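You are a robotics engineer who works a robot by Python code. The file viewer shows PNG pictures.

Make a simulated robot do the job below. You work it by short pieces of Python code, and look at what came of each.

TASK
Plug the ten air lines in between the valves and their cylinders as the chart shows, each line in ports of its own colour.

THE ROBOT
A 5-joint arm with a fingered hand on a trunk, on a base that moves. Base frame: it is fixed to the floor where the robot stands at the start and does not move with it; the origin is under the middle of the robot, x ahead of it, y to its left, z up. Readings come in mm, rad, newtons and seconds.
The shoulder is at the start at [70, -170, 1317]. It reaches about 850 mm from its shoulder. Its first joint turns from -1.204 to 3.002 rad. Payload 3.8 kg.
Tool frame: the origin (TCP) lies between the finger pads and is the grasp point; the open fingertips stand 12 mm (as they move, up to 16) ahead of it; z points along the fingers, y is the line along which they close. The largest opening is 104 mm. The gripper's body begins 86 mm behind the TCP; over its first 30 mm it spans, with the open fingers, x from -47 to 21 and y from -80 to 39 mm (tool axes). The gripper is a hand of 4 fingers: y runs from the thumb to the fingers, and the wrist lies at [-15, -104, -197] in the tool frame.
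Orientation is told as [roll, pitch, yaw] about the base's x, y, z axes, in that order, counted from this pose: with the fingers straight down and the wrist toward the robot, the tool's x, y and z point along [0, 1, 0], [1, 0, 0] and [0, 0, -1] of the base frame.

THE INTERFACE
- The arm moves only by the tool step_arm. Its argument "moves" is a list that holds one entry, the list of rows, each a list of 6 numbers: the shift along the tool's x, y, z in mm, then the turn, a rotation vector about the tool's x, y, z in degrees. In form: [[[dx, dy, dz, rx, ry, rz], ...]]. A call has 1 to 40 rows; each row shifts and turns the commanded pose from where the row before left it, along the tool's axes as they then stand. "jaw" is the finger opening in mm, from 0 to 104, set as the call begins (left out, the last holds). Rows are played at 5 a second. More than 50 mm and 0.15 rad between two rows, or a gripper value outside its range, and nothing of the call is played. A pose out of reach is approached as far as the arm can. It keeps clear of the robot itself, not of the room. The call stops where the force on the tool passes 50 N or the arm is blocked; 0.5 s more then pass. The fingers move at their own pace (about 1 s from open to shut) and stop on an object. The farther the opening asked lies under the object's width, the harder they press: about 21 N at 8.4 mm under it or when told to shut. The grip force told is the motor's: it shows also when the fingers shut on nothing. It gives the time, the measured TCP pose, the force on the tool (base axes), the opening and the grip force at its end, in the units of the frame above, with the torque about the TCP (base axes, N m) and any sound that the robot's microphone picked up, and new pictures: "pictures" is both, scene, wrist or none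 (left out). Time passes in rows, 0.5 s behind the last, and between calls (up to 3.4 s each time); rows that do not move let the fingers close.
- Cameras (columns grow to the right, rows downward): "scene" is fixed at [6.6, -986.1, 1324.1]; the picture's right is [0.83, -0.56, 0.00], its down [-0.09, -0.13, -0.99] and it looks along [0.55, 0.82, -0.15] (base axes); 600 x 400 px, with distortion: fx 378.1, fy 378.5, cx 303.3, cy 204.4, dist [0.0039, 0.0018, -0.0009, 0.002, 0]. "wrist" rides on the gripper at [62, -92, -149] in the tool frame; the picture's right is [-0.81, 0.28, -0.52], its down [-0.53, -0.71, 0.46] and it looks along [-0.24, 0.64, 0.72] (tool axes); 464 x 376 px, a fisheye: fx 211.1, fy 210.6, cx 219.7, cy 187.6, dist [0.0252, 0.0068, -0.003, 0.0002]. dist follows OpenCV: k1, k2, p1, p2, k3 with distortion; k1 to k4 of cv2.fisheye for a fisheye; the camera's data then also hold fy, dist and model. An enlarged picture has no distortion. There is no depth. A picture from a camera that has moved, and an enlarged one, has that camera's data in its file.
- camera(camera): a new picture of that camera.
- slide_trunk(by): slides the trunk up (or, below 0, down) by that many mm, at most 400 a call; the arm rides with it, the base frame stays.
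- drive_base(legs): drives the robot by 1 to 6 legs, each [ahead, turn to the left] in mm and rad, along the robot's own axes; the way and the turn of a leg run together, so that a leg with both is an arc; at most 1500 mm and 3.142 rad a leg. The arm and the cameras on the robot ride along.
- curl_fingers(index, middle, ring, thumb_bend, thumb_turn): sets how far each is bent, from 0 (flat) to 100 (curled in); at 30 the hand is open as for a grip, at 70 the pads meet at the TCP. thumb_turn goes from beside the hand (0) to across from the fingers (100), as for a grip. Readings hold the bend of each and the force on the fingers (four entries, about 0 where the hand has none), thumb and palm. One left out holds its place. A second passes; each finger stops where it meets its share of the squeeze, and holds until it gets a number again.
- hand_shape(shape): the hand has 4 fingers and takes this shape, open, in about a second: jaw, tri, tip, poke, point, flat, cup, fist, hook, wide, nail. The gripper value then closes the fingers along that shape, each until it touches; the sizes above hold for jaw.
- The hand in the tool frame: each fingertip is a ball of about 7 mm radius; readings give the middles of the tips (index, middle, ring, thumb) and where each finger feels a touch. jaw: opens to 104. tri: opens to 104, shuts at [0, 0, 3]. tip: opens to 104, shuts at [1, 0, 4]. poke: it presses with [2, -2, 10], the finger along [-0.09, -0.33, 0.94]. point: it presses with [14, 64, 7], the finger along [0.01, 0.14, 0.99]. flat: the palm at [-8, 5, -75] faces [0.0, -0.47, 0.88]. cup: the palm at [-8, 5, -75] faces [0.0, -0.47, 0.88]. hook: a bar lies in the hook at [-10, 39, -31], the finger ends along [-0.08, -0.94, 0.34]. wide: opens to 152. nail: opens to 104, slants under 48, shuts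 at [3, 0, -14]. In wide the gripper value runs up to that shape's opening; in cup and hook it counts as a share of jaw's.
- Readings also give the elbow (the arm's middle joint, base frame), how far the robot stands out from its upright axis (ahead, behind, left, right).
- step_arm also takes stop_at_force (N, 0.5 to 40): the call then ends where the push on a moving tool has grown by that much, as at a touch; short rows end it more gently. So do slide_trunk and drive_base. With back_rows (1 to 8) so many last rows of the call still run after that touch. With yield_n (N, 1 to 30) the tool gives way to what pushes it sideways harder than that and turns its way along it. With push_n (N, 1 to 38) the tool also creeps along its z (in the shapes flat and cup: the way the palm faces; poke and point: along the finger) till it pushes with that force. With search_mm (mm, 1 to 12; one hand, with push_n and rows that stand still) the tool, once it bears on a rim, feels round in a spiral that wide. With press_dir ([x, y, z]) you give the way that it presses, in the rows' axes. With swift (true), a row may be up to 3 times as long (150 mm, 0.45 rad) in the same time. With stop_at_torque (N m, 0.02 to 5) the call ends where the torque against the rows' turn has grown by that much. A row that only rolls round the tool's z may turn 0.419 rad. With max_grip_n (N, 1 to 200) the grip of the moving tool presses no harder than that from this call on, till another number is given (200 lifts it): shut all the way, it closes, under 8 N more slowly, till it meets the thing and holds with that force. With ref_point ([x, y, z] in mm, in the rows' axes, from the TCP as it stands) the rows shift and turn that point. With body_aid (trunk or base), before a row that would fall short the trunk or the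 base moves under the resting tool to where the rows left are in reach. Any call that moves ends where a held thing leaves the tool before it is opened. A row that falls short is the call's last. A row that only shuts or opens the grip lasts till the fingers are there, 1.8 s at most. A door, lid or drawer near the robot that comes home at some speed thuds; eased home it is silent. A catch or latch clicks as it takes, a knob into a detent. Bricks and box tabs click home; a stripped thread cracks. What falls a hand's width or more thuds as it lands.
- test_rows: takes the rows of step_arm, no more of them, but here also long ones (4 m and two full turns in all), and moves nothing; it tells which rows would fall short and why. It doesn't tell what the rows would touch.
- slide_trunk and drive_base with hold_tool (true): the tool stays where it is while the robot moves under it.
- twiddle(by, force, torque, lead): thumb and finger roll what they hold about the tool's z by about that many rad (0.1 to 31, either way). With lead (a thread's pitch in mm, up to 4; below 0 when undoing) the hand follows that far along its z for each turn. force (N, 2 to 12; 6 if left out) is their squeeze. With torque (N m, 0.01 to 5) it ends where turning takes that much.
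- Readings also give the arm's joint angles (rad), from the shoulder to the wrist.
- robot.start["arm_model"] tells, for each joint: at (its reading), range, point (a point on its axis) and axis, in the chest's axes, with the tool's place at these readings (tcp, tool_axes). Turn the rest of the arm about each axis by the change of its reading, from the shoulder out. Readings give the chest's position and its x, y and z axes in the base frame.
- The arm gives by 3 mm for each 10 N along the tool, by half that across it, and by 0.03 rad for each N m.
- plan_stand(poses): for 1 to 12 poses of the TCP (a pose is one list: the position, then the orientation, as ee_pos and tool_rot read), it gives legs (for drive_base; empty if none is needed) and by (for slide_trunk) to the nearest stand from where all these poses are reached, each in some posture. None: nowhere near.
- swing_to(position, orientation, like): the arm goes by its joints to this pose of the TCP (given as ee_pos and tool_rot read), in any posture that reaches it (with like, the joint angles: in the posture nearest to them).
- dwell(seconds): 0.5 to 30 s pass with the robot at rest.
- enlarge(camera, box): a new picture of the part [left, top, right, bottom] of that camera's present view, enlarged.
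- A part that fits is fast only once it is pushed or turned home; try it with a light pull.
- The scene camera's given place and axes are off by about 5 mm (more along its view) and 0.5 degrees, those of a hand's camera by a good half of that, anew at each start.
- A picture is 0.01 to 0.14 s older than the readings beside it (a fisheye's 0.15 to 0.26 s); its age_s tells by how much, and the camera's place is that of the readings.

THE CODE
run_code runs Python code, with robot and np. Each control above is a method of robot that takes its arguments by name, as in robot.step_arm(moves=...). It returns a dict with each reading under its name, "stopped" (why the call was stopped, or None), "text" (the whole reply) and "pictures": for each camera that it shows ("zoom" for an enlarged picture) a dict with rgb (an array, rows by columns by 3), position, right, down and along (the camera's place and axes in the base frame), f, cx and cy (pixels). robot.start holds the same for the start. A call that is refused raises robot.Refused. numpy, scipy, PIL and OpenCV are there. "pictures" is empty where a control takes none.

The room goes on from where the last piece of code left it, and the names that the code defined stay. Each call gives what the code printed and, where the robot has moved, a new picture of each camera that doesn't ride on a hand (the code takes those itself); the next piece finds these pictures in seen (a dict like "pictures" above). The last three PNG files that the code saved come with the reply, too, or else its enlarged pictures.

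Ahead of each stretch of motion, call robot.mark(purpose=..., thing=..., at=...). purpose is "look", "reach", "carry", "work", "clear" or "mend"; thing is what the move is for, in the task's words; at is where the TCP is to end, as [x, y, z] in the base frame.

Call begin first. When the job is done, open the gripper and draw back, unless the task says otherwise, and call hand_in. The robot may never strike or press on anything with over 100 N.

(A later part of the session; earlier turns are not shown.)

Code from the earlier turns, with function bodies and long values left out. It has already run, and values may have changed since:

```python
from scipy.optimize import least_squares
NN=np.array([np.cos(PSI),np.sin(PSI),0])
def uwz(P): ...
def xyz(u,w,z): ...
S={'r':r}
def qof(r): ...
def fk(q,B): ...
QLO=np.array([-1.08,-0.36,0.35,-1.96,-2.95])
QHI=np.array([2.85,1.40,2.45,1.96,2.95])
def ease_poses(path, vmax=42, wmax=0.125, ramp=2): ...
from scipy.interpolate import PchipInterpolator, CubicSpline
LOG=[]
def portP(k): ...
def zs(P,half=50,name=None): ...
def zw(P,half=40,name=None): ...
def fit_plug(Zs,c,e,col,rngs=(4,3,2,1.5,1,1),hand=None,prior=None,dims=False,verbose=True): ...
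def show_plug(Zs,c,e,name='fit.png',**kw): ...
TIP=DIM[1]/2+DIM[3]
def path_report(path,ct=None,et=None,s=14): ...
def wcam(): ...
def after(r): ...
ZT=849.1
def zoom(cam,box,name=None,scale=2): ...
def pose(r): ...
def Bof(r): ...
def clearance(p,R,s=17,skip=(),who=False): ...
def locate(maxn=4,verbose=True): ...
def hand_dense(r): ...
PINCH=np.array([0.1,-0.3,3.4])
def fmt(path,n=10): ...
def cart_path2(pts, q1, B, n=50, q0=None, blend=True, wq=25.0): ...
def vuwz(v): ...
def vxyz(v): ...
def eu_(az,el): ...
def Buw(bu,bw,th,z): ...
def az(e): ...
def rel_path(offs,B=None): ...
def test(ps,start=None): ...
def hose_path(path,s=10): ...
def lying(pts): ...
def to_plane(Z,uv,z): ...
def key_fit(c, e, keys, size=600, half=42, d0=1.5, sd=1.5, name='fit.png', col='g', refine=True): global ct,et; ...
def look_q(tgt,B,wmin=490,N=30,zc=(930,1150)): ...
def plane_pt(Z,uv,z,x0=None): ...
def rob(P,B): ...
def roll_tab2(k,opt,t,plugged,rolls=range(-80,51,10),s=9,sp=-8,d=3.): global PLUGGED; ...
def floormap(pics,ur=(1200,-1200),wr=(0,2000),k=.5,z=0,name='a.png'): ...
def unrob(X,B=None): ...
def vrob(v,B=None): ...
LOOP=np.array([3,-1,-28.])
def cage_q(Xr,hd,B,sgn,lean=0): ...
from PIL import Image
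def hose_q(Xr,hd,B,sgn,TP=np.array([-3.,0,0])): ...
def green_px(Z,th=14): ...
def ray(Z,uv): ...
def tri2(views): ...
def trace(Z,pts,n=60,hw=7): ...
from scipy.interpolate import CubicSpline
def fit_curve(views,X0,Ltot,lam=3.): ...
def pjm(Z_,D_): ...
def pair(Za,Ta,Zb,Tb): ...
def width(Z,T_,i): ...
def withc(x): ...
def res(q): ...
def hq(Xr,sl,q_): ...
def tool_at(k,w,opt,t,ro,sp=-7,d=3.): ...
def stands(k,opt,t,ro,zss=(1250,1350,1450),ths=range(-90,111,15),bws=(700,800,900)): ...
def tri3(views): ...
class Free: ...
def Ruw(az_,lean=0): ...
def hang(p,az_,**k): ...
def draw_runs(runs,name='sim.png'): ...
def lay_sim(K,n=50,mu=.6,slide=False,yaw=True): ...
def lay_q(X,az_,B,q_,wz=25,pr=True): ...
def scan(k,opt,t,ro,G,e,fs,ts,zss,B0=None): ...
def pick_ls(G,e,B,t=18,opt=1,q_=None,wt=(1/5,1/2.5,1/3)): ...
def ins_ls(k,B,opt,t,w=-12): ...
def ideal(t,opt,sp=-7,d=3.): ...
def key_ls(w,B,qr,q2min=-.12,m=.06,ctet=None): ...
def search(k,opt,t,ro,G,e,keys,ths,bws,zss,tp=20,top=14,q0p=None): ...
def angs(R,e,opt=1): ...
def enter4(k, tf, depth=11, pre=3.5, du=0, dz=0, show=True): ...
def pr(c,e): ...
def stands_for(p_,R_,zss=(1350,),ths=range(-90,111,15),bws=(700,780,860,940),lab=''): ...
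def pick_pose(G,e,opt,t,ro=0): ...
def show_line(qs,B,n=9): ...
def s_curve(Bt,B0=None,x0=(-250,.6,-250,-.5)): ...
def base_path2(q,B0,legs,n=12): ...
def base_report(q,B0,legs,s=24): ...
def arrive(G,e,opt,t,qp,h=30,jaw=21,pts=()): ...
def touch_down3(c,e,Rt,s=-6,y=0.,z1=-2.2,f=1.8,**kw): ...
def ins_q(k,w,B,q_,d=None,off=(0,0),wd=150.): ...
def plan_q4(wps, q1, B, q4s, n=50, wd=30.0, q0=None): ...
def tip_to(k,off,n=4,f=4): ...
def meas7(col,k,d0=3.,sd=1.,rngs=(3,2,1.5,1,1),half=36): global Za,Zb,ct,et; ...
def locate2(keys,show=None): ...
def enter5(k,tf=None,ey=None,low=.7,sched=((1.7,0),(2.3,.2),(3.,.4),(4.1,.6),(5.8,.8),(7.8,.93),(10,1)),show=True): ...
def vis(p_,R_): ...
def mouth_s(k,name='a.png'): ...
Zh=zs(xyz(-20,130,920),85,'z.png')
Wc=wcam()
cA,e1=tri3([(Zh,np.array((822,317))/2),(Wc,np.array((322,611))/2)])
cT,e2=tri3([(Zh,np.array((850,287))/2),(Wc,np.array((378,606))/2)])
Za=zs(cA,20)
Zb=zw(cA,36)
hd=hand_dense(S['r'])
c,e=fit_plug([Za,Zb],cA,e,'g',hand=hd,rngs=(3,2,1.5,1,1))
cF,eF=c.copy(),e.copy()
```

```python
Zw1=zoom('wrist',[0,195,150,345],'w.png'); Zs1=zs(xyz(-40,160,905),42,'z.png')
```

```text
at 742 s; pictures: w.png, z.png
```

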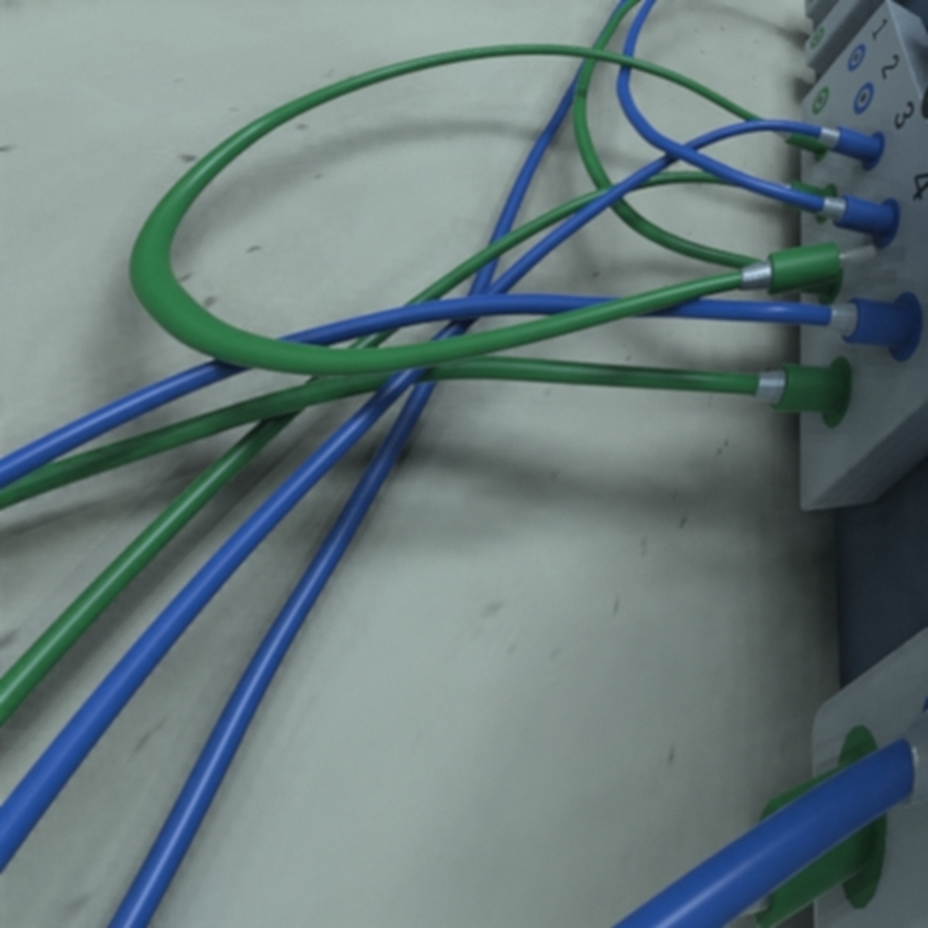

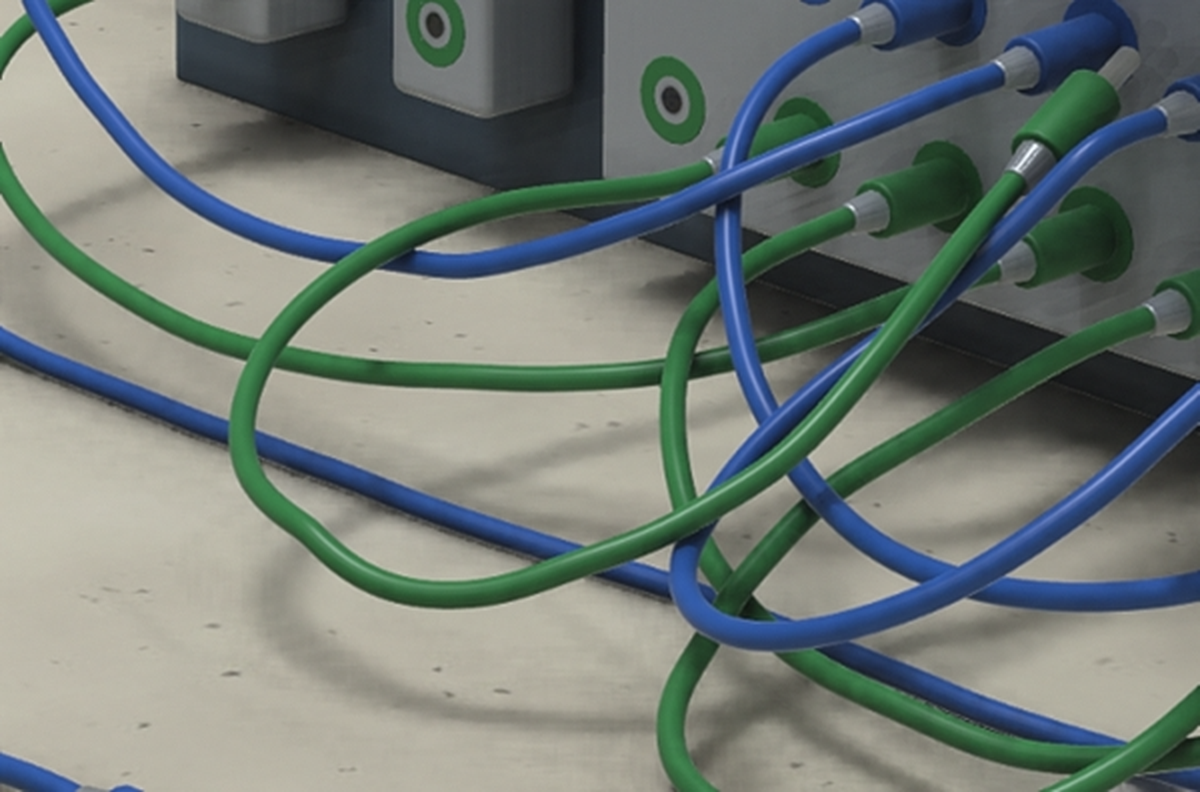

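```python
def pts2(P_,n=50):
    P_=np.array(P_,float)/2-.25; d=np.r_[0,np.cumsum(np.linalg.norm(np.diff(P_,axis=0),axis=1))]; return CubicSpline(d,P_)(np.linspace(0,d[-1],n))
Tw=pts2([(738,279),(650,299),(550,328),(450,350),(350,361),(270,355),(200,331),(157,294),(149,262),(165,215),(215,160),(290,110),(400,68),(520,49),(600,55),(680,78),(750,117)],70)
Ts=pts2([(1012,185),(960,250),(890,342),(810,437),(720,503),(620,551),(520,585),(440,594),(360,572),(295,520),(250,475),(244,420),(270,345),(340,275),(440,222),(560,196),(690,180)],70)
K=np.array([cF-23.6*eF,xyz(-95,130,925),xyz(-90,200,905),xyz(-30,250,890),xyz(40,210,900),xyz(50,130,915),portP('2g')-NN*37]); d=np.r_[0,np.cumsum(np.linalg.norm(np.diff(K,axis=0),axis=1))]; X0=CubicSpline(d,K)(np.linspace(0,d[-1],21)); print(d[-1])
HG,c_=fit_curve([(Zw1,Tw),(Zs1,Ts)],X0,433); print(c_); print([np.round(uwz(p_)).astype(int).tolist() for p_ in HG])
Tw5=pts2([(828,316),(700,309),(550,304),(450,309),(350,329),(230,366),(120,412),(0,470)],40); Ts5=pts2([(1160,122),(1100,148),(1030,210),(950,295),(860,360),(760,445),(700,510),(683,570),(710,622),(780,637),(880,612),(1000,560),(1100,490),(1195,405)],50)
K=np.array([portP('5b')-NN*37,xyz(-92,120,935),xyz(-110,200,905),xyz(-150,225,900),xyz(-185,170,930),xyz(-182,90,962),portP('Cb')-NN*37]); d=np.r_[0,np.cumsum(np.linalg.norm(np.diff(K,axis=0),axis=1))]; X0=CubicSpline(d,K)(np.linspace(0,d[-1],21))
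H5,c_=fit_curve([(Zw1,Tw5),(Zs1,Ts5)],X0,433); print(c_); print([np.round(uwz(p_)).astype(int).tolist() for p_ in H5])
print(LOOP)
```

```text
478.0115187252485
279.9786666613
[[-76, 70, 938], [-80, 90, 930], [-85, 113, 921], [-88, 137, 908], [-85, 162, 897], [-75, 185, 887], [-65, 205, 882], [-74, 224, 888], [-59, 237, 887], [-42, 226, 880], [-45, 213, 867], [-25, 219, 876], [14, 212, 882], [35, 196, 889], [48, 177, 897], [52, 155, 904], [54, 133, 909], [54, 110, 910], [54, 87, 909], [50, 65, 907], [46, 43, 906]]
135.7941457093196
[[-92, 52, 951], [-87, 70, 940], [-77, 87, 921], [-73, 107, 911], [-74, 129, 907], [-84, 150, 915], [-103, 171, 927], [-119, 186, 928], [-113, 202, 915], [-121, 217, 902], [-142, 222, 899], [-161, 215, 906], [-174, 200, 914], [-182, 181, 922], [-185, 161, 930], [-185, 141, 938], [-185, 120, 945], [-184, 100, 952], [-183, 79, 959], [-181, 58, 965], [-180, 37, 970]]
[  3.  -1. -28.]
at 742 s; pictures: none, as the robot has not moved
```

```python
def pairs_all(Za_,Ta,Zb_,Tb):
    RB=[ray(Zb_,t_) for t_ in Tb]; ob=RB[0][0]; DB=np.array([d_ for _,d_ in RB]); out=[]
    for t_ in Ta:
        oa,da=ray(Za_,t_); n_=np.cross(da,ob-oa); v=DB@n_; o=[]
        for i in np.where(v[:-1]*v[1:]<=0)[0]:
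            f_=v[i]/(v[i]-v[i+1]); db=DB[i]*(1-f_)+DB[i+1]*f_; k_=np.linalg.lstsq(np.c_[da,-db],ob-oa,rcond=None)[0]; o.append(np.round(uwz(oa+da*k_[0])).astype(int).tolist())
        out.append(o)
    return out
for o in pairs_all(Zs1,Ts[::3],Zw1,Tw): print(o)
print()
for o in pairs_all(Zs1,Ts5[::3],Zw1,Tw5): print(o)
```

```text
[]
[[-77, 81, 932]]
[[-83, 101, 926]]
[[-88, 120, 919]]
[[-88, 133, 910]]
[[-87, 148, 903]]
[[-85, 162, 897]]
[[-80, 175, 891]]
[[-74, 187, 886]]
[[-66, 197, 881]]
[[-55, 207, 877]]
[[-42, 214, 875]]
[[-27, 219, 876]]
[[-10, 218, 880], [249, -17, 738]]
[[13, 213, 882], [218, 31, 774]]
[[33, 198, 888], [166, 81, 820]]
[[47, 179, 894], [111, 122, 863]]
[]
[[38, 158, 914], [47, 149, 910]]
[[0, 174, 935], [53, 124, 910]]
[[-29, 183, 949], [55, 102, 910]]
[[-55, 188, 959], [54, 80, 908]]
[[-76, 190, 967], [50, 61, 907]]
[[-93, 187, 972]]

[]
[[-92, 59, 950]]
[[-86, 72, 939]]
[[-79, 80, 925]]
[[-74, 94, 916]]
[[-73, 113, 909]]
[[-71, 131, 902]]
[[-77, 155, 898], [-94, 174, 908]]
[]
[[-40, 128, 847]]
[[-19, 82, 820]]
[[-10, 46, 811]]
[[-7, 16, 808]]
[[-5, -13, 808]]
[[-7, -36, 813]]
[[-11, -54, 822]]
[]
at 742 s; pictures: none, as the robot has not moved
```

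```python
HGp=np.array([(-72.6,43.7,948.5),(-76.5,66,940),(-83,101,926),(-88,133,910),(-85,162,897),(-74,187,886),(-55,207,877),(-27,219,876),(13,213,882),(33,198,888),(47,179,894),(53,150,904),(53,124,910),(53,80,908),(46,37,906.4),(46,13,906.4)],float)
eL=vxyz(eu_(12,0)); GL=xyz(360,238,856)
keysL=[(340,235,900,5,0),(250,215,990,-20,10),(100,150,1060,-60,10),(-20,80,1065,-85,0)]
for ro_ in (-10,10,28):
    print('roll',ro_); search('Sg',1,18,ro_,GL,eL,keysL,range(-30,91,10),(700,750,800,850),(1380,1430,1478),tp=15,top=6)
```

```text
roll -10
0.0 1478 750 50 209 [ 0.14  0.86  1.11 -1.53  2.16] [0. 0. 0. 0.] [ 1. 15. -0.] [-0.02  0.17  1.28 -0.59  0.7 ]
0.0 1430 700 40 259 [ 0.1   0.87  1.43 -1.69  2.07] [0. 0. 0. 0.] [-1. 15.  0.] [-0.17  0.06  1.63 -0.76  0.51]
0.0 1478 800 60 133 [ 0.26  0.89  0.84 -1.47  2.18] [0. 0. 0. 0.] [ 1. 15. -0.] [ 0.14  0.26  1.05 -0.55  0.85]
0.1 1430 850 70 60 [ 0.43  0.99  0.57 -1.44  2.12] [0. 0. 0. 0.] [-1. 15.  1.] [ 0.23  0.4   1.02 -0.67  1.04]
0.5 1380 800 50 208 [ 0.35  0.95  1.08 -1.63  1.97] [0. 0. 0. 0.] [-4. 14.  1.] [ 0.01  0.26  1.57 -0.92  0.79]
0.7 1430 800 60 92 [ 0.29  0.9   1.02 -1.67  2.15] [5. 0. 0. 0.] [ 2. 16. -1.] [ 0.17  0.24  1.2  -0.73  0.82]
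roll 10
0.0 1430 750 30 226 [ 0.56  0.61  1.12 -1.55  1.82] [0. 0. 0. 0.] [ 0. 15. -0.] [ 0.09 -0.1   1.34 -0.75  0.26]
0.0 1430 850 50 116 [ 0.78  0.78  0.55 -1.33  1.9 ] [0. 0. 0. 0.] [ 0. 15. -0.] [ 0.38  0.15  0.92 -0.63  0.63]
0.0 1478 800 40 182 [ 0.63  0.67  0.73 -1.31  1.9 ] [0. 0. 0. 0.] [ 0. 15. -0.] [ 0.28  0.03  0.91 -0.5   0.47]
0.1 1380 850 50 88 [ 0.78  0.78  0.76 -1.53  1.9 ] [0. 0. 0. 0.] [ 1. 15. -0.] [ 0.4   0.12  1.08 -0.81  0.61]
0.1 1478 750 30 250 [ 0.55  0.61  0.95 -1.37  1.82] [0. 0. 0. 0.] [-2. 14.  0.] [ 0.11 -0.06  1.15 -0.57  0.31]
0.1 1430 800 40 152 [ 0.63  0.67  0.94 -1.51  1.9 ] [0. 0. 0. 0.] [ 2. 16. -0.] [ 0.27 -0.    1.11 -0.69  0.43]
roll 28
66.7 1380 850 40 -11 [ 1.07  0.47  0.52 -1.42  1.93] [0. 0. 0. 7.] [ 5. 26. 10.] [ 0.73 -0.13  0.38 -0.19  0.45]
1157.6 1380 850 50 -117 [ 1.05  0.51  0.53 -1.46  2.07] [ 0.  0.  0. 30.] [23. 14. 20.] [ 0.76 -0.08  0.38 -0.11  0.21]
1952.5 1380 800 50 -170 [ 0.88  0.43  0.91 -1.68  2.19] [ 2.  0.  0. 45.] [ 4. 38.  5.] [ 0.76 -0.13  0.38 -0.19  0.73]
3114.5 1380 800 40 -70 [ 0.86  0.38  0.97 -1.68  2.06] [ 2.  0.  0. 73.] [-13.  39.  -9.] [ 0.75 -0.13  0.38 -0.35  0.94]
3439.5 1430 800 40 -66 [ 0.83  0.37  0.85 -1.53  2.07] [ 0.  0.  0. 73.] [-13.  40.  -8.] [ 0.67 -0.13  0.38 -0.25  0.93]
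3567.4 1380 750 50 -189 [ 0.74  0.38  1.2  -1.84  2.26] [11.  0.  0. 79.] [-3. 43. -4.] [ 0.75 -0.13  0.38 -0.25  0.93]
at 742 s; pictures: none, as the robot has not moved
```

```python
class Anch(Free):
    def step(s,p,R,it=24,top=-45,slide=False,cage=True,j0=11):
        x0=s.x.copy(); x=s.x.copy(); n=s.n; ks=3e4; kc=2e3; fr=np.arange(0,3*n-12)
        for _ in range(it):
            g=(s.K@x.ravel()).reshape(n,3); H=s.K.copy(); g[:,2]+=s.m; d=np.diff(x,axis=0); L=np.linalg.norm(d,axis=1); t=d/L[:,None]; T=ks*(L-s.l)
            g[1:]+=T[:,None]*t; g[:-1]-=T[:,None]*t
            for i in range(n-1):
                tt=np.outer(t[i],t[i]); A=ks*tt+max(T[i],0)/L[i]*(np.eye(3)-tt); a=slice(3*i,3*i+3); b=slice(3*i+3,3*i+6); H[a,a]+=A; H[b,b]+=A; H[a,b]-=A; H[b,a]-=A
            pen=ZT+s.r-x[:,2]; on=(pen>0); Nn=kc*pen*on; g[:,2]-=Nn; dx=x-x0; dx[:,2]=0; wf=s.mu*s.N/np.sqrt((dx**2).sum(1)+.04); g+=wf[:,None]*dx
            H[np.diag_indices(3*n)]+=np.stack([wf,wf,kc*on+2*(pen>-1)],1).ravel()+.1
            if cage:
                j=s.j
                if slide: j=s.j=int(np.clip(s.j-2+np.argmin(np.linalg.norm(x[s.j-2:s.j+3,:2]-p[:2],axis=1)+.3*abs(x[s.j-2:s.j+3,2]-p[2])),4,n-8))
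                tj=t[j]; v=x[j]-p; v[2]=min(v[2],0)+max(v[2]+top,0); M=np.diag([1,1,1. if v[2]!=0 else 0])
                if slide: M=M@(np.eye(3)-np.outer(tj,tj))@M
                g[j]+=100*M@v; H[3*j:3*j+3,3*j:3*j+3]+=100*M
            dd=np.linalg.solve(H[np.ix_(fr,fr)],-g.ravel()[fr]); dd*=min(1,6/abs(dd).max()); xr=x.ravel(); xr[fr]+=dd; x=xr.reshape(n,3); s.N=.7*s.N+.3*np.minimum(Nn,1500); x[:,2]=np.maximum(x[:,2],ZT+s.r-.6)
        s.x=x
def anch_sim(K,mu=.45,slide=False,n=60):
    d=np.r_[0,np.cumsum(np.linalg.norm(np.diff(HGp,axis=0),axis=1))]; a=np.r_[0,np.cumsum(np.r_[17.7,13,24.,np.full(24,433/24),24.,13,17.7])]-30.7
    X=PchipInterpolator(d/d[-1]*481,HGp,extrapolate=True)(np.clip(a,0,481)); X[0]=HGp[0]+vuwz(eF)*30.7; X[1]=HGp[0]+vuwz(eF)*13; X[-4:]=[(46,37,906.4),(46,13,906.4),(46,0,906.4),(46,-17.7,906.4)]
    f=Anch(X,mu=mu); K=np.array(K,float); f.j=int(np.linalg.norm(X-K[0],axis=1).argmin()); d=np.r_[0,np.cumsum(np.linalg.norm(np.diff(K,axis=0),axis=1))]; g_=PchipInterpolator(d/d[-1],K); sh=[]
    for i,s_ in enumerate(np.linspace(0,1,n)):
        f.step(g_(s_),None,slide=slide)
        if i%6==0: sh.append(f.x.copy())
    for _ in range(6): f.step(g_(1),None,cage=False)
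    e_=f.x[1]-f.x[2]; print('  plug',np.round(f.x[2]),'az',round(np.degrees(np.arctan2(e_[1],e_[0]))),'j',f.j); sh.append(f.x.copy()); return sh
runs=[]
for nm,K in (('a',[(-55,207,878),(-48,190,960),(-25,175,1050),(40,180,1075),(140,180,1040),(200,185,960),(205,200,868)]),('b',[(-55,207,878),(-48,190,960),(-25,175,1050),(40,180,1075),(140,195,1040),(190,210,960),(185,215,868)])):
    for mu,sl_ in ((.35,False),(.6,False),(.45,True)): runs.append((f'{nm} mu{mu} {sl_}',anch_sim(K,mu,sl_)))
draw_runs(runs)
```

```text
plug [353. 333. 856.] az 29 j 12
  plug [134. 373. 856.] az 143 j 12
  plug [174. 447. 856.] az 101 j 14
  plug [373. 252. 856.] az 1 j 12
  plug [205. 281. 856.] az -28 j 12
  plug [178. 448. 856.] az 99 j 14
at 742 s; pictures: sim.png
```

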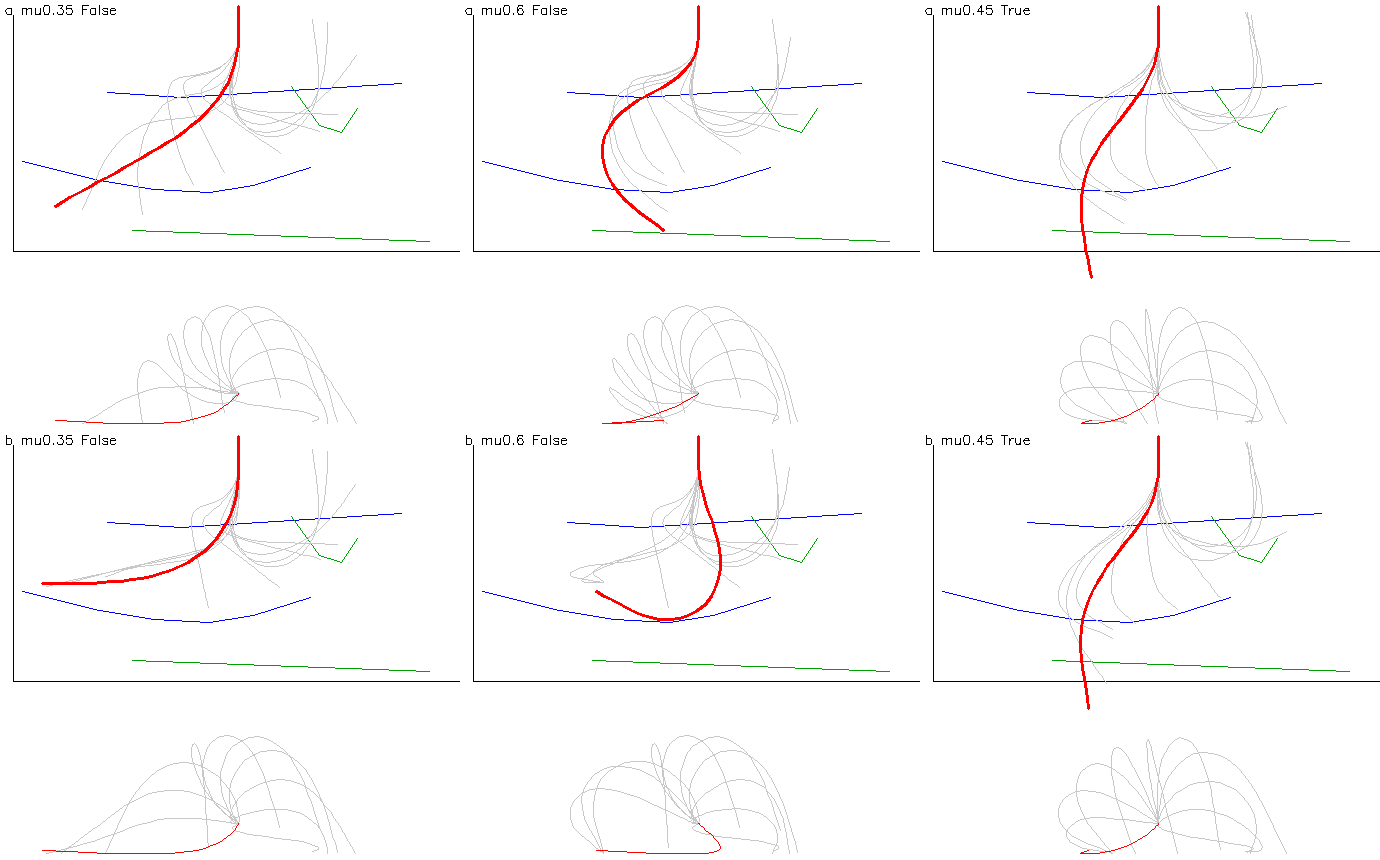

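```python
def anch_sim(K,mu=.45,slide=False,n=70,pr=False):
    d=np.r_[0,np.cumsum(np.linalg.norm(np.diff(HGp,axis=0),axis=1))]; a=np.r_[0,np.cumsum(np.r_[17.7,13,24.,np.full(24,433/24),24.,13,17.7])]-30.7
    X=PchipInterpolator(d/d[-1]*481,HGp,extrapolate=True)(np.clip(a,0,481)); X[0]=HGp[0]+vuwz(eF)*30.7; X[1]=HGp[0]+vuwz(eF)*13; X[-4:]=[(46,37,906.4),(46,13,906.4),(46,0,906.4),(46,-17.7,906.4)]
    f=Anch(X,mu=mu); K=np.array(K,float); f.j=int(np.linalg.norm(X-K[0],axis=1).argmin()); d=np.r_[0,np.cumsum(np.linalg.norm(np.diff(K,axis=0),axis=1))]; g_=PchipInterpolator(d/d[-1],K); sh=[]
    for i,s_ in enumerate(np.linspace(0,1,n)):
        p_=g_(s_)
        if not slide:
            while np.linalg.norm(p_-[46,37,906.4])>.9*(481-24-a[f.j]): f.j-=1
        f.step(p_,None,slide=slide)
        if i%6==0: sh.append(f.x.copy())
        if pr and i%6==0: print('    ',np.round(p_),'s',round(a[f.j]),'plug',np.round(f.x[2]),'tip',np.round(f.x[0]),'hose az',round(np.degrees(np.arctan2(*(f.x[f.j-1]-f.x[f.j+1])[1::-1]))))
    for _ in range(6): f.step(g_(1),None,cage=False)
    e_=f.x[1]-f.x[2]; print('  plug',np.round(f.x[2]),'az',round(np.degrees(np.arctan2(e_[1],e_[0]))),'s',round(a[f.j])); sh.append(f.x.copy()); return sh
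runs=[]
for nm,K in (('a',[(-55,207,878),(-50,195,960),(-35,205,1060),(10,250,1125),(130,255,1100),(240,225,1020),(280,215,930),(283,215,868)]),('b',[(-55,207,878),(-50,195,960),(-35,205,1060),(10,250,1125),(130,255,1100),(250,200,1020),(292,185,930),(295,190,868)])):
    for mu,sl_ in ((.35,False),(.6,False),(.45,True)): runs.append((f'{nm} mu{mu} {sl_}',anch_sim(K,mu,sl_,pr=(nm=='a' and mu>.4))))
draw_runs(runs)
```

```text
plug [397. 217. 856.] az -2 s 114
     [-55. 207. 878.] s 186 plug [-92.  38. 857.] tip [-87.   8. 854.] hose az -146
     [-52. 196. 938.] s 186 plug [-92.  38. 862.] tip [-89.   9. 852.] hose az -142
     [-46. 197. 999.] s 186 plug [-143.  104.  875.] tip [-151.   85.  852.] hose az -163
     [ -36.  205. 1058.] s 186 plug [-124.  254.  903.] tip [-133.  259.  874.] hose az 151
     [ -10.  237. 1112.] s 114 plug [-103.  275. 1055.] tip [-126.  284. 1036.] hose az 158
     [  33.  252. 1123.] s 114 plug [ -40.  326. 1071.] tip [ -57.  344. 1053.] hose az 135
     [  97.  255. 1110.] s 114 plug [  52.  347. 1056.] tip [  41.  369. 1037.] hose az 116
     [ 154.  253. 1090.] s 114 plug [ 241.  292. 1024.] tip [ 262.  301. 1003.] hose az 24
     [ 206.  237. 1056.] s 114 plug [293. 255. 981.] tip [314. 259. 958.] hose az 11
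     [ 245.  224. 1013.] s 114 plug [327. 231. 930.] tip [346. 232. 905.] hose az 4
     [274. 216. 958.] s 114 plug [356. 220. 876.] tip [375. 221. 852.] hose az 1
     [282. 215. 899.] s 114 plug [391. 218. 862.] tip [420. 219. 852.] hose az 0
  plug [396. 219. 856.] az -1 s 114
     [-55. 207. 878.] s 222 plug [-119.   25.  856.] tip [-115.   -6.  853.] hose az -172
     [-52. 196. 938.] s 259 plug [-122.   23.  856.] tip [-113.   -7.  856.] hose az 164
     [-46. 197. 999.] s 222 plug [-165.   77.  869.] tip [-170.   52.  852.] hose az 177
     [ -36.  205. 1058.] s 204 plug [-112.  277.  887.] tip [-118.  283.  858.] hose az 137
     [ -10.  237. 1112.] s 150 plug [ -74.  320. 1010.] tip [-85. 333. 984.] hose az 128
     [  33.  252. 1123.] s 132 plug [  10.  364. 1048.] tip [   6.  385. 1026.] hose az 101
     [  97.  255. 1110.] s 132 plug [ 147.  355. 1017.] tip [155. 372. 993.] hose az 63
     [ 154.  253. 1090.] s 132 plug [ 233.  320. 1004.] tip [248. 333. 980.] hose az 40
     [ 206.  237. 1056.] s 150 plug [288. 287. 948.] tip [302. 295. 922.] hose az 31
     [ 245.  224. 1013.] s 150 plug [322. 258. 893.] tip [335. 263. 865.] hose az 24
     [274. 216. 958.] s 132 plug [374. 258. 874.] tip [394. 267. 852.] hose az 17
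     [282. 215. 899.] s 132 plug [399. 259. 860.] tip [426. 270. 852.] hose az 14
  plug [400. 259. 856.] az 17 s 132
  plug [407. 172. 856.] az -12 s 114
  plug [406. 173. 856.] az -11 s 114
  plug [414. 212. 856.] az 7 s 114
at 742 s; pictures: sim.png
```

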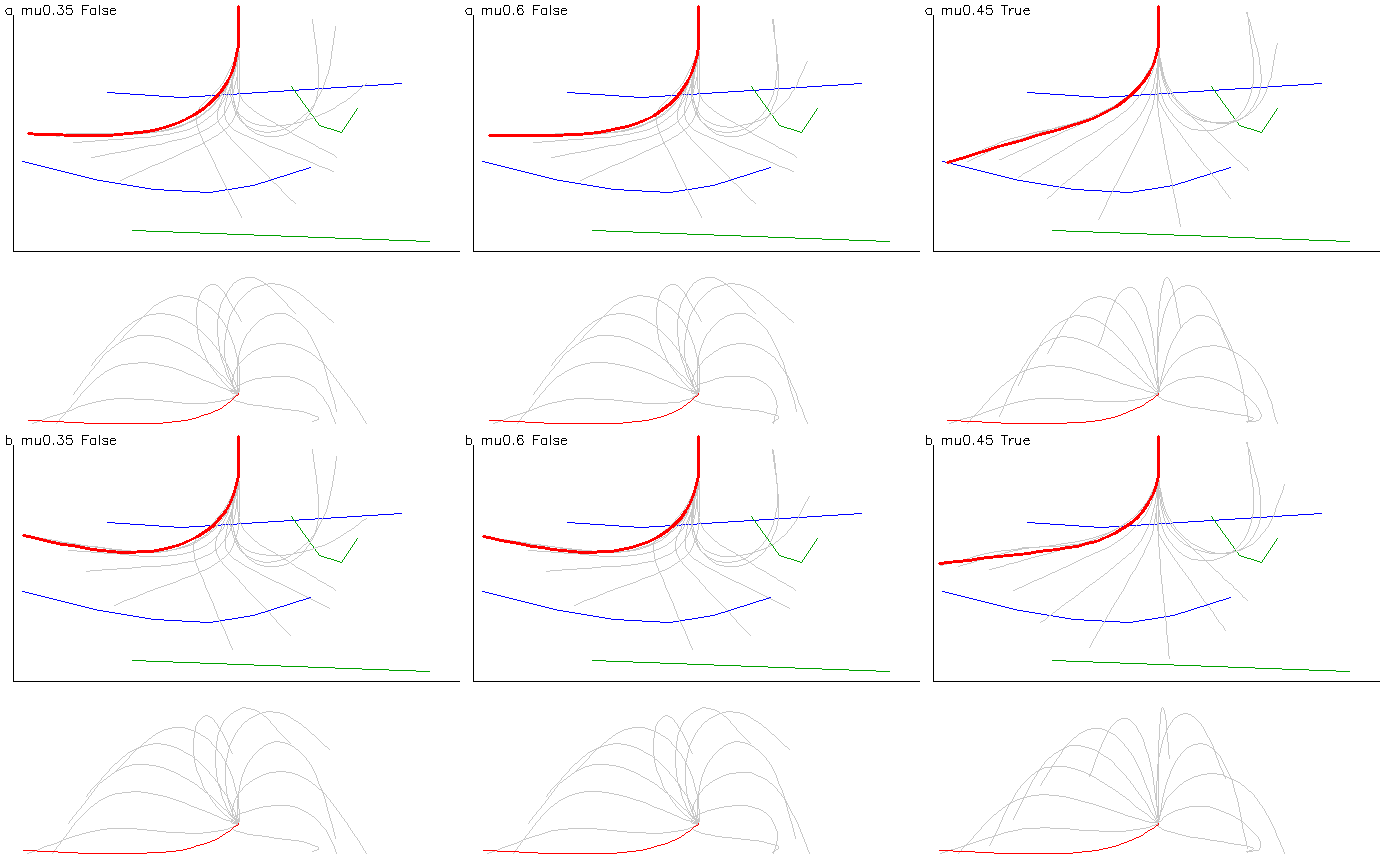

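```python
BOT=np.array([3,-1,-23.])
def crad_q(X,az_,el_,B,q_,wy=40,pr=True,pt=BOT):
    h=vxyz(eu_(az_,el_)); lo=QLO+.03; lo[1]=-.13; hi=QHI-.04
    def res(q): p,R=fk(q,B); return np.r_[p+R@pt-xyz(*X),(R[:,0]-h)*50,R[2,1]*wy,1.5*(q-q_)]
    q=least_squares(res,np.clip(q_,lo+.01,hi-.01),bounds=(lo,hi)).x; p,R=fk(q,B); x_=vuwz(R[:,0])
    if pr: print('  ',np.round(uwz(p+R@pt)),'az',round(np.degrees(np.arctan2(x_[1],x_[0]))),'el',round(np.degrees(np.arcsin(x_[2]))),'roll',round(np.degrees(np.arcsin(R[2,1]))),np.round(q,2),np.round(clearance(p,R,30)))
    return q
Kc=[(22,208,882,128,-25),(22,205,960,120,-20),(15,220,1060,110,-10),(10,252,1125,100,0),(130,255,1100,65,0),(243,215,1020,25,0),(280,205,930,10,5),(282,205,872,8,5)]
for Bx in ((160,800,50,1478),(200,780,38,1478),(226,750,30,1440),(110,810,62,1460)):
    B1=Buw(*Bx); print(Bx,ins_ls('Sg',B1,1,18),np.round(pick_ls(xyz(392,225,856),vxyz(eu_(5,0)),B1,15)[1])); q=np.array([.3,.3,1.2,-1.5,-1.2])
    for k_ in Kc: q=crad_q(k_[:3],k_[3],k_[4],B1,q)
```

```text
(160, 800, 50, 1478) [(0, [0.43, 0.8, 0.84, -1.4, 2.04])] [ 6. 17. -2.]
   [ 22. 209. 882.] az 120 el -44 roll -31 [-0.34  0.61  1.28 -0.31 -0.87] [187.   1.  99.]
   [ 21. 207. 961.] az 109 el -49 roll -18 [-0.58  0.88  1.55 -0.22 -0.41] [186.  87.  99.]
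   [  17.  220. 1055.] az 104 el -42 roll -28 [-0.84  1.36  1.98 -0.78  0.18] [190. 175.  99.]
   [  11.  254. 1122.] az 105 el -47 roll -35 [-0.8   1.36  2.25 -1.38  0.17] [226. 239.  99.]
   [ 135.  255. 1094.] az 52 el -19 roll 6 [-0.74  1.36  2.14 -0.7   1.02] [217. 230.  99.]
   [ 243.  215. 1020.] az 21 el -5 roll 6 [-0.06  0.44  1.79 -1.09  0.54] [163. 155.  99.]
   [280. 205. 930.] az 10 el 5 roll 0 [ 0.1   0.3   1.37 -0.89  0.67] [147.  66.  99.]
   [282. 205. 872.] az 9 el 7 roll -2 [ 0.17  0.27  1.07 -0.69  0.67] [147.   6.  99.]
(200, 780, 38, 1478) [(8, [0.55, 0.67, 0.87, -1.37, 1.91])] [ 7. 17. -1.]
   [ 22. 208. 882.] az 120 el -41 roll -37 [-0.19  0.47  1.3  -0.45 -1.18] [183.  -2.  99.]
   [ 22. 205. 960.] az 114 el -39 roll -40 [-0.24  0.57  1.63 -0.85 -1.03] [174.  74.  99.]
   [  16.  220. 1059.] az 107 el -25 roll -55 [-0.09  0.6   1.88 -1.56 -1.07] [180. 165.  99.]
   [  11.  252. 1123.] az 103 el -19 roll -62 [-0.04  0.64  2.05 -1.93 -1.08] [213. 225.  99.]
   [ 132.  255. 1099.] az 60 el -25 roll -33 [ 0.13  0.38  2.   -1.92 -0.5 ] [206. 216.  99.]
   [ 243.  215. 1020.] az 21 el -6 roll 2 [ 0.04  0.23  1.78 -1.17  0.22] [162. 157.  99.]
   [280. 205. 930.] az 11 el 6 roll -1 [ 0.13  0.15  1.38 -0.89  0.43] [147.  65.  99.]
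   [282. 205. 872.] az 10 el 7 roll -2 [ 0.19  0.13  1.09 -0.68  0.44] [147.   7.  99.]
(226, 750, 30, 1440) [(10, [0.56, 0.6, 1.1, -1.52, 1.82])] [ 7. 17. -0.]
   [ 22. 208. 882.] az 120 el -41 roll -39 [-0.21  0.43  1.52 -0.61 -1.31] [182.  -3.  99.]
   [ 23. 205. 960.] az 113 el -36 roll -42 [-0.2   0.5   1.8  -1.03 -1.2 ] [173.  73.  99.]
   [  16.  220. 1060.] az 106 el -21 roll -56 [ 0.01  0.52  2.   -1.74 -1.28] [180. 165.  99.]
   [  11.  251. 1123.] az 103 el -26 roll -55 [-0.03  0.6   2.25 -1.93 -1.15] [215. 228.  99.]
   [ 133.  255. 1099.] az 57 el -27 roll -25 [ 0.12  0.3   2.21 -1.93 -0.6 ] [209. 219.  99.]
   [ 243.  215. 1020.] az 22 el -5 roll 0 [ 0.07  0.11  1.93 -1.35  0.04] [161. 156.  99.]
   [280. 205. 930.] az 11 el 7 roll -1 [ 0.09  0.04  1.58 -1.03  0.27] [147.  65.  99.]
   [282. 205. 872.] az 10 el 8 roll -2 [ 0.11  0.04  1.35 -0.83  0.29] [147.   7.  99.]
(110, 810, 62, 1460) [(-11, [0.28, 0.91, 0.84, -1.52, 2.17])] [ 6. 16. -2.]
   [ 21. 209. 883.] az 117 el -46 roll -19 [-0.57  0.8   1.28  0.   -0.45] [193.   8.  99.]
   [ 21. 207. 964.] az 111 el -34 roll -8 [-0.87  1.2   1.4   0.28  0.13] [186.  95.  99.]
   [  15.  219. 1058.] az 109 el -12 roll 19 [-0.9   1.36  1.07  1.16  0.56] [168. 185.  99.]
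   [   9.  249. 1121.] az 109 el 9 roll 33 [-0.84  1.36  0.95  1.56  0.93] [148. 238.  99.]
   [ 132.  251. 1093.] az 87 el 25 roll 22 [-0.76  1.36  1.34  0.93  1.39] [180. 217.  99.]
   [ 243.  215. 1020.] az 22 el -3 roll 10 [-0.19  0.67  1.84 -1.06  0.9 ] [164. 153.  99.]
   [280. 205. 930.] az 10 el 5 roll 1 [ 0.02  0.46  1.43 -0.96  0.94] [148.  66.  99.]
   [282. 205. 872.] az 9 el 6 roll -2 [ 0.1   0.4   1.15 -0.78  0.91] [147.   7.  99.]
at 742 s; pictures: none, as the robot has not moved
```

```python
Kc=[(-32,218,872,12,-12),(-30,208,960,-10,-10),(-18,220,1060,-45,0),(10,252,1125,-80,0),(130,255,1100,-105,0),(243,215,1020,-120,0),(280,205,930,-125,0),(282,205,882,-125,0)]
for Bx in ((160,800,50,1478),(200,780,38,1478),(226,750,30,1440),(270,740,20,1450)):
    B1=Buw(*Bx); print(Bx,ins_ls('Sg',B1,1,18),np.round(pick_ls(xyz(392,225,856),vxyz(eu_(5,0)),B1,15)[1])); q=np.array([.0,.6,1.4,-1.0,.8])
    for k_ in Kc: q=crad_q(k_[:3],k_[3],k_[4],B1,q,wy=25)
```

```text
(160, 800, 50, 1478) [(0, [0.43, 0.8, 0.84, -1.4, 2.04])] [ 6. 17. -2.]
   [-32. 218. 872.] az 12 el -12 roll 1 [-0.37  0.7   1.22 -0.47  0.88] [162.   8.  99.]
   [-30. 208. 960.] az -10 el -10 roll 4 [-0.49  0.87  1.6  -0.96  1.36] [151.  97.  99.]
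   [ -18.  220. 1060.] az -45 el 0 roll 14 [-0.46  0.95  1.93 -1.63  1.92] [179. 190.  99.]
   [  10.  251. 1121.] az -62 el 18 roll 13 [-0.45  0.97  2.18 -1.93  2.36] [231. 252.  99.]
   [ 131.  255. 1096.] az -97 el 29 roll -18 [-0.14  0.58  2.13 -1.93  2.62] [242. 222.  99.]
   [ 244.  214. 1018.] az -117 el 11 roll -23 [ 0.34  0.29  1.44 -1.93  2.71] [187. 139.  99.]
   [280. 206. 930.] az -125 el 0 roll -14 [ 0.78  0.21  0.38 -1.55  2.77] [100.  57.  99.]
   [281. 206. 883.] az -124 el 4 roll -22 [ 0.69  0.19  0.38 -1.3   2.79] [120.   5.  99.]
(200, 780, 38, 1478) [(8, [0.55, 0.67, 0.87, -1.37, 1.91])] [ 7. 17. -1.]
   [-32. 218. 872.] az 11 el -13 roll 4 [-0.25  0.6   1.22 -0.41  0.59] [163.   9.  99.]
   [-30. 208. 960.] az -10 el -10 roll 3 [-0.3   0.73  1.6  -0.96  1.01] [150.  98.  99.]
   [ -18.  220. 1060.] az -45 el 0 roll 7 [-0.26  0.8   1.93 -1.59  1.59] [177. 195.  99.]
   [   9.  251. 1122.] az -68 el 15 roll 5 [-0.23  0.8   2.18 -1.93  2.04] [232. 259.  99.]
   [ 130.  255. 1097.] az -99 el 24 roll -23 [-0.04  0.43  2.13 -1.93  2.38] [243. 219.  99.]
   [ 243.  214. 1019.] az -119 el 4 roll -28 [ 0.36  0.15  1.48 -1.93  2.58] [176. 137.  99.]
   [280. 205. 930.] az -127 el -6 roll -17 [ 0.73  0.08  0.52 -1.61  2.69] [92. 55. 99.]
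   [282. 206. 883.] az -126 el -3 roll -24 [ 0.71  0.08  0.38 -1.32  2.68] [108.   3.  95.]
(226, 750, 30, 1440) [(10, [0.56, 0.6, 1.1, -1.52, 1.82])] [ 7. 17. -0.]
   [-32. 218. 872.] az 10 el -14 roll 7 [-0.29  0.6   1.44 -0.48  0.51] [164.   7.  99.]
   [-30. 208. 960.] az -10 el -11 roll 5 [-0.29  0.72  1.77 -1.04  0.9 ] [151.  97.  99.]
   [ -18.  220. 1060.] az -45 el 0 roll 6 [-0.18  0.76  2.06 -1.69  1.42] [176. 196.  99.]
   [   9.  251. 1122.] az -66 el 19 roll 3 [-0.2   0.78  2.33 -1.93  1.93] [230. 260.  99.]
   [ 130.  255. 1097.] az -101 el 27 roll -29 [-0.04  0.36  2.31 -1.93  2.28] [241. 216.  99.]
   [ 243.  215. 1019.] az -119 el 6 roll -39 [ 0.25  0.06  1.77 -1.93  2.49] [191. 132.  99.]
   [280. 205. 930.] az -128 el -9 roll -22 [ 0.54 -0.01  1.01 -1.86  2.63] [93. 52. 99.]
   [282. 205. 882.] az -128 el -9 roll -22 [ 0.6  -0.01  0.74 -1.64  2.63] [91.  4. 76.]
(270, 740, 20, 1450) [(17, [0.71, 0.48, 0.92, -1.4, 1.68])] [-32.   7. -40.]
   [-32. 218. 872.] az 7 el -17 roll 9 [-0.15  0.48  1.33 -0.42  0.25] [164.   5.  99.]
   [-30. 208. 960.] az -11 el -11 roll 5 [-0.13  0.57  1.67 -0.97  0.6 ] [151.  96.  99.]
   [ -18.  220. 1060.] az -45 el 0 roll 2 [-0.03  0.62  1.97 -1.61  1.15] [175. 197.  99.]
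   [   9.  251. 1123.] az -70 el 15 roll -2 [-0.02  0.62  2.23 -1.93  1.64] [232. 258.  99.]
   [ 130.  255. 1097.] az -102 el 23 roll -30 [ 0.03  0.25  2.23 -1.93  2.06] [243. 216.  99.]
   [ 243.  215. 1019.] az -120 el 1 roll -40 [ 0.28 -0.03  1.7  -1.93  2.33] [186. 132.  99.]
   [279. 205. 930.] az -126 el -9 roll -31 [ 0.46 -0.08  1.12 -1.76  2.48] [108.  47.  99.]
   [282. 205. 882.] az -127 el -9 roll -30 [ 0.51 -0.08  0.87 -1.56  2.48] [104.  -1.  91.]
at 742 s; pictures: none, as the robot has not moved
```

```python
B1=Buw(215,765,34,1476); print(ins_ls('Sg',B1,1,18),ins_ls('Sg',B1,1,8,w=9),ins_ls('Sg',B1,1,24,w=-20))
for X_,a_ in (((380,200),0),((400,225),5),((385,250),15)): q,an,c_=pick_ls(xyz(*X_,856),vxyz(eu_(a_,0)),B1,15,q_=[.2,0,1.1,-.6,.4]); print(X_,a_,np.round(q,2),np.round(an))
B0=Bof(S['r']); legs=s_curve(B1,x0=(250,.6,250,-1.4)); print(legs)
qG=crad_q((-32,218,872),12,-12,B1,np.array([-.2,.6,1.2,-.4,.6]),wy=25)
for X_ in ((-32,250,1010),(-20,330,1020),(0,400,1030)):
    qT=crad_q(X_,5,-12,B1,qG,wy=25); base_report(qT,B0,legs,s=30)
```

```text
[(10, [0.55, 0.63, 0.94, -1.39, 1.87])] [(9, [0.6, 0.62, 0.89, -1.53, 1.74])] [(11, [0.5, 0.63, 0.98, -1.32, 1.96])]
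(380, 200) 0 [ 0.33 -0.03  0.84 -0.49  0.44] [ 8. 17. -1.]
(400, 225) 5 [ 0.29 -0.08  0.9  -0.5   0.37] [ 7. 17. -1.]
(385, 250) 15 [ 0.18 -0.08  1.05 -0.55  0.3 ] [ 0. 15. -0.]
[(242.97571647004662, 1.0012827812019012), (242.97571647004662, -1.7905672750951576)]
   [-32. 218. 872.] az 11 el -14 roll 5 [-0.24  0.58  1.25 -0.4   0.52] [163.   8.  99.]
   [ -32.  250. 1010.] az 5 el -12 roll 5 [-0.59  0.96  1.9  -0.85  1.06] [194. 146.  99.]
   base [[-221, 758, 79], [-141, 748, 98], [-62, 764, 117], [7, 805, 137], [80, 837, 102], [159, 822, 68], [215, 765, 34]] min w 748.0 leg dist 430.0
    [[-30, 217, 1000], [217, 299, 1000], [423, 458, 1000], [566, 675, 1000], [469, 415, 1000], [243, 254, 1000], [-34, 248, 1000], [-34, 248, 1000]]
min clr wall 170 table 145 plugs 99
   hand-hose {}
   [ -20.  330. 1020.] az 5 el -12 roll -2 [-0.8   1.05  2.13 -1.02  1.22] [272. 155.  99.]
   base [[-221, 758, 79], [-141, 748, 98], [-62, 764, 117], [7, 805, 137], [80, 837, 102], [159, 822, 68], [215, 765, 34]] min w 748.0 leg dist 430.0
    [[-79, 283, 1010], [149, 345, 1010], [344, 479, 1010], [484, 669, 1010], [398, 456, 1010], [207, 328, 1010], [-22, 329, 1010], [-22, 329, 1010]]
min clr wall 233 table 154 plugs 99
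   hand-hose {}
   [   0.  400. 1030.] az 5 el -12 roll -8 [-0.9   0.99  2.32 -1.18  1.21] [341. 161.  99.]
   base [[-221, 758, 79], [-141, 748, 98], [-62, 764, 117], [7, 805, 137], [80, 837, 102], [159, 822, 68], [215, 765, 34]] min w 748.0 leg dist 430.0
    [[-115, 347, 1020], [94, 394, 1020], [276, 507, 1020], [411, 673, 1020], [340, 500, 1020], [184, 398, 1020], [-2, 400, 1020], [-2, 400, 1020]]
min clr wall 295 table 160 plugs 99
   hand-hose {}
at 742 s; pictures: none, as the robot has not moved
```

```python
import inspect
from PIL import Image
a=robot.camera(camera='scene')['pictures']['scene']; b=robot.camera(camera='wrist')['pictures']['wrist']
Image.fromarray(a['rgb']).resize((1200,800)).save('sc.png'); Image.fromarray(b['rgb']).resize((928,752)).save('wr.png')
print(Bof(S['r']),qof(S['r']),BOT,PINCH)
```

```text
[ 138.71 -368.77    1.38 1475.11] [-0.31  1.04  0.79  0.8   0.96] [  3.  -1. -23.] [  2.5  -0.3 -13.8]
at 742 s; pictures: sc.png, wr.png
```

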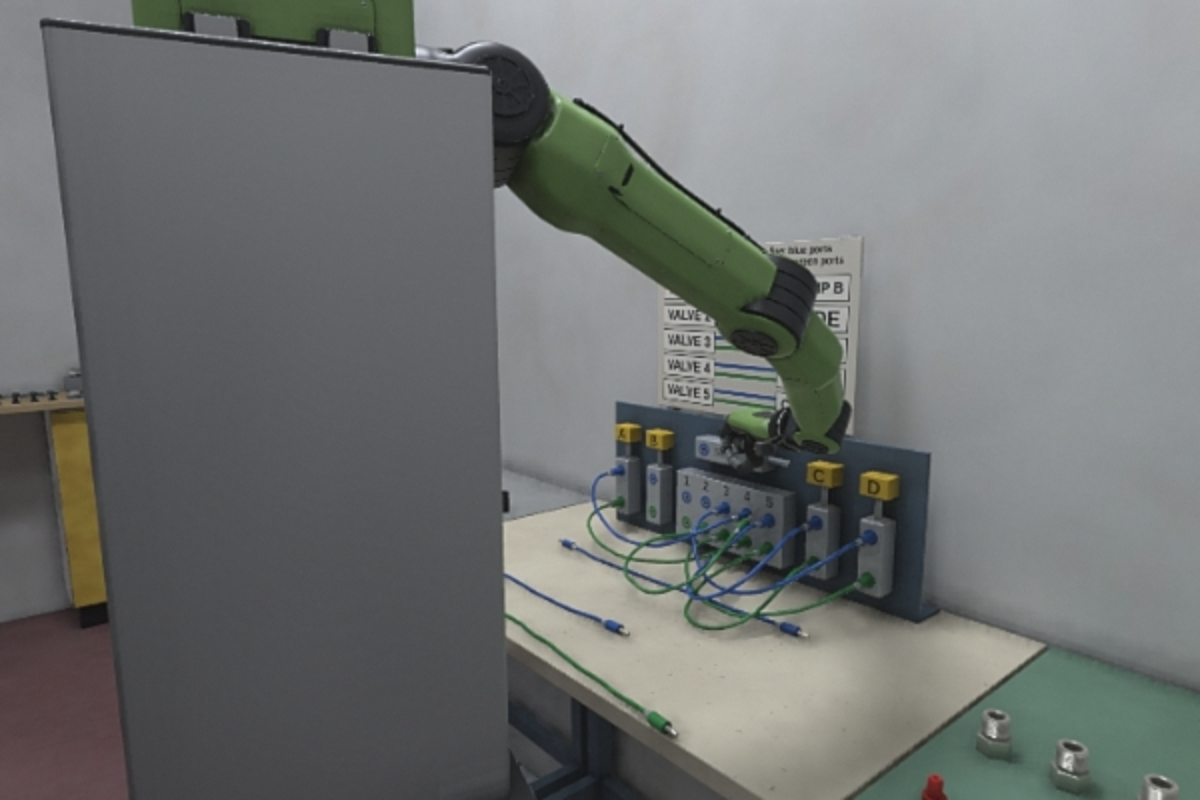

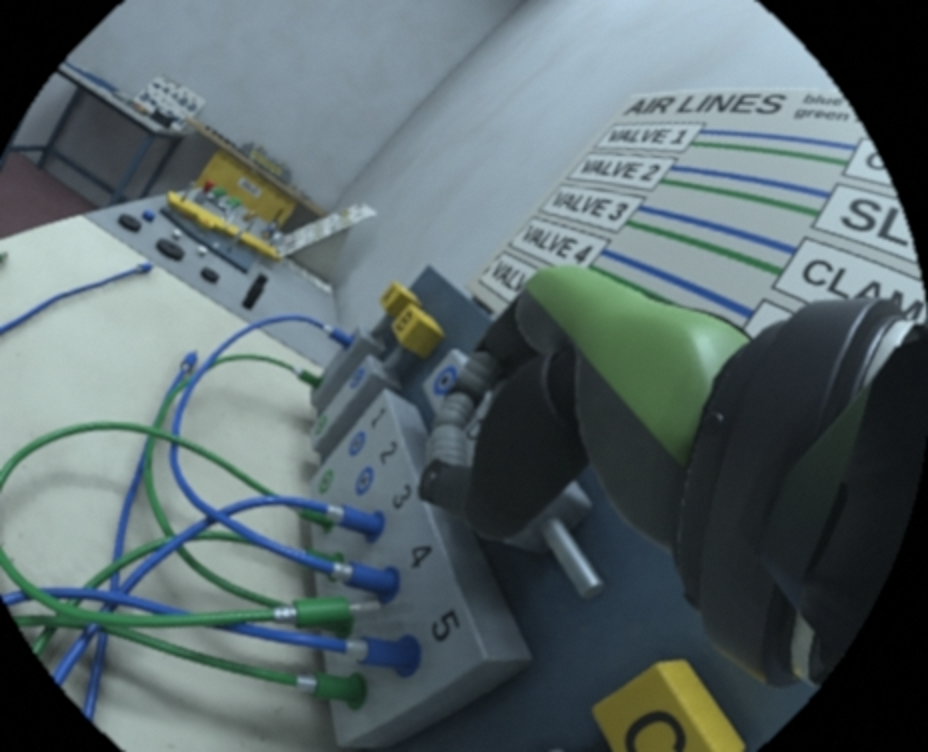

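```python
B0_=Bof(S['r']); print(B1,qG)
qT=crad_q((-32,250,1010),5,-12,B1,qG)
p_,R_=fk(qT,B0_); print('at present stance',np.round(uwz(p_+R_@PINCH)),clearance(p_,R_,20))
q0_=qof(S['r'])
qs=rel_path([(0,25,5)])
print(qs)
path=cart_path2([xyz(-40,70,1050),xyz(-36,140,1045)],qT,B0_); fmt(path); path_report(path,s=5); hose_path(path,5); print(np.round(cart_path2.Q[::7],2))
ps=ease_poses(path,vmax=36,wmax=.12); print(len(ps),test(ps))
legs=s_curve(B1,x0=(250,.6,250,-1.4)); print(legs); base_report(qT,B0_,legs)
```

```text
[  84.45   63.98    0.59 1476.  ] [-0.24  0.58  1.25 -0.4   0.52]
   [ -32.  250. 1010.] az 5 el -13 roll 5 [-0.58  0.95  1.9  -0.87  1.04] [194. 146.  99.]
at present stance [ -30.  217. 1000.] (170.14128877152626, 145.9366055063845, 99.0)
[array([-0.31,  1.04,  0.79,  0.8 ,  0.96]), array([-0.38,  1.07,  0.85,  0.85,  1.  ])]
    [[-49, 42, 1053], [-42, 60, 1051], [-39, 79, 1049], [-38, 98, 1048], [-37, 118, 1047], [-36, 137, 1044], [-34, 154, 1041], [-33, 172, 1034], [-32, 189, 1024], [-31, 205, 1011], [-30, 217, 1000]]
min clr wall 12 table 147 plugs 75
   hand-hose {}
[[-0.31  1.04  0.79  0.8   0.96]
 [-0.4   1.08  0.93  0.73  0.99]
 [-0.54  1.16  1.11  0.61  1.02]
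 [-0.68  1.28  1.28  0.47  1.05]
 [-0.8   1.39  1.42  0.34  1.09]
 [-0.71  1.24  1.87 -0.7   0.99]
 [-0.64  1.09  1.9  -0.79  1.02]
 [-0.58  0.95  1.9  -0.87  1.04]]
16 would fall short: row 7, 8, 9, 10, 11, 12, 13 (row 7: the arm can't take that pose from this posture; short by 2.0 mm and 0.122 rad; another posture of the arm reaches the last pose; with body_aid the robot looks for a place from which the rows are in reach)
f
[(242.97571647004662, 1.0012827812019012), (242.97571647004662, -1.7905672750951576)]
   base [[-221, 758, 79], [-141, 748, 98], [-62, 764, 117], [7, 805, 137], [80, 837, 102], [159, 822, 68], [215, 765, 34]] min w 748.0 leg dist 430.0
    [[-30, 217, 1000], [216, 299, 1000], [423, 458, 1000], [566, 675, 1000], [469, 415, 1000], [243, 254, 1000], [-34, 248, 1000], [-34, 248, 1000]]
min clr wall 170 table 146 plugs 99
   hand-hose {}
at 742 s; pictures: scene
```

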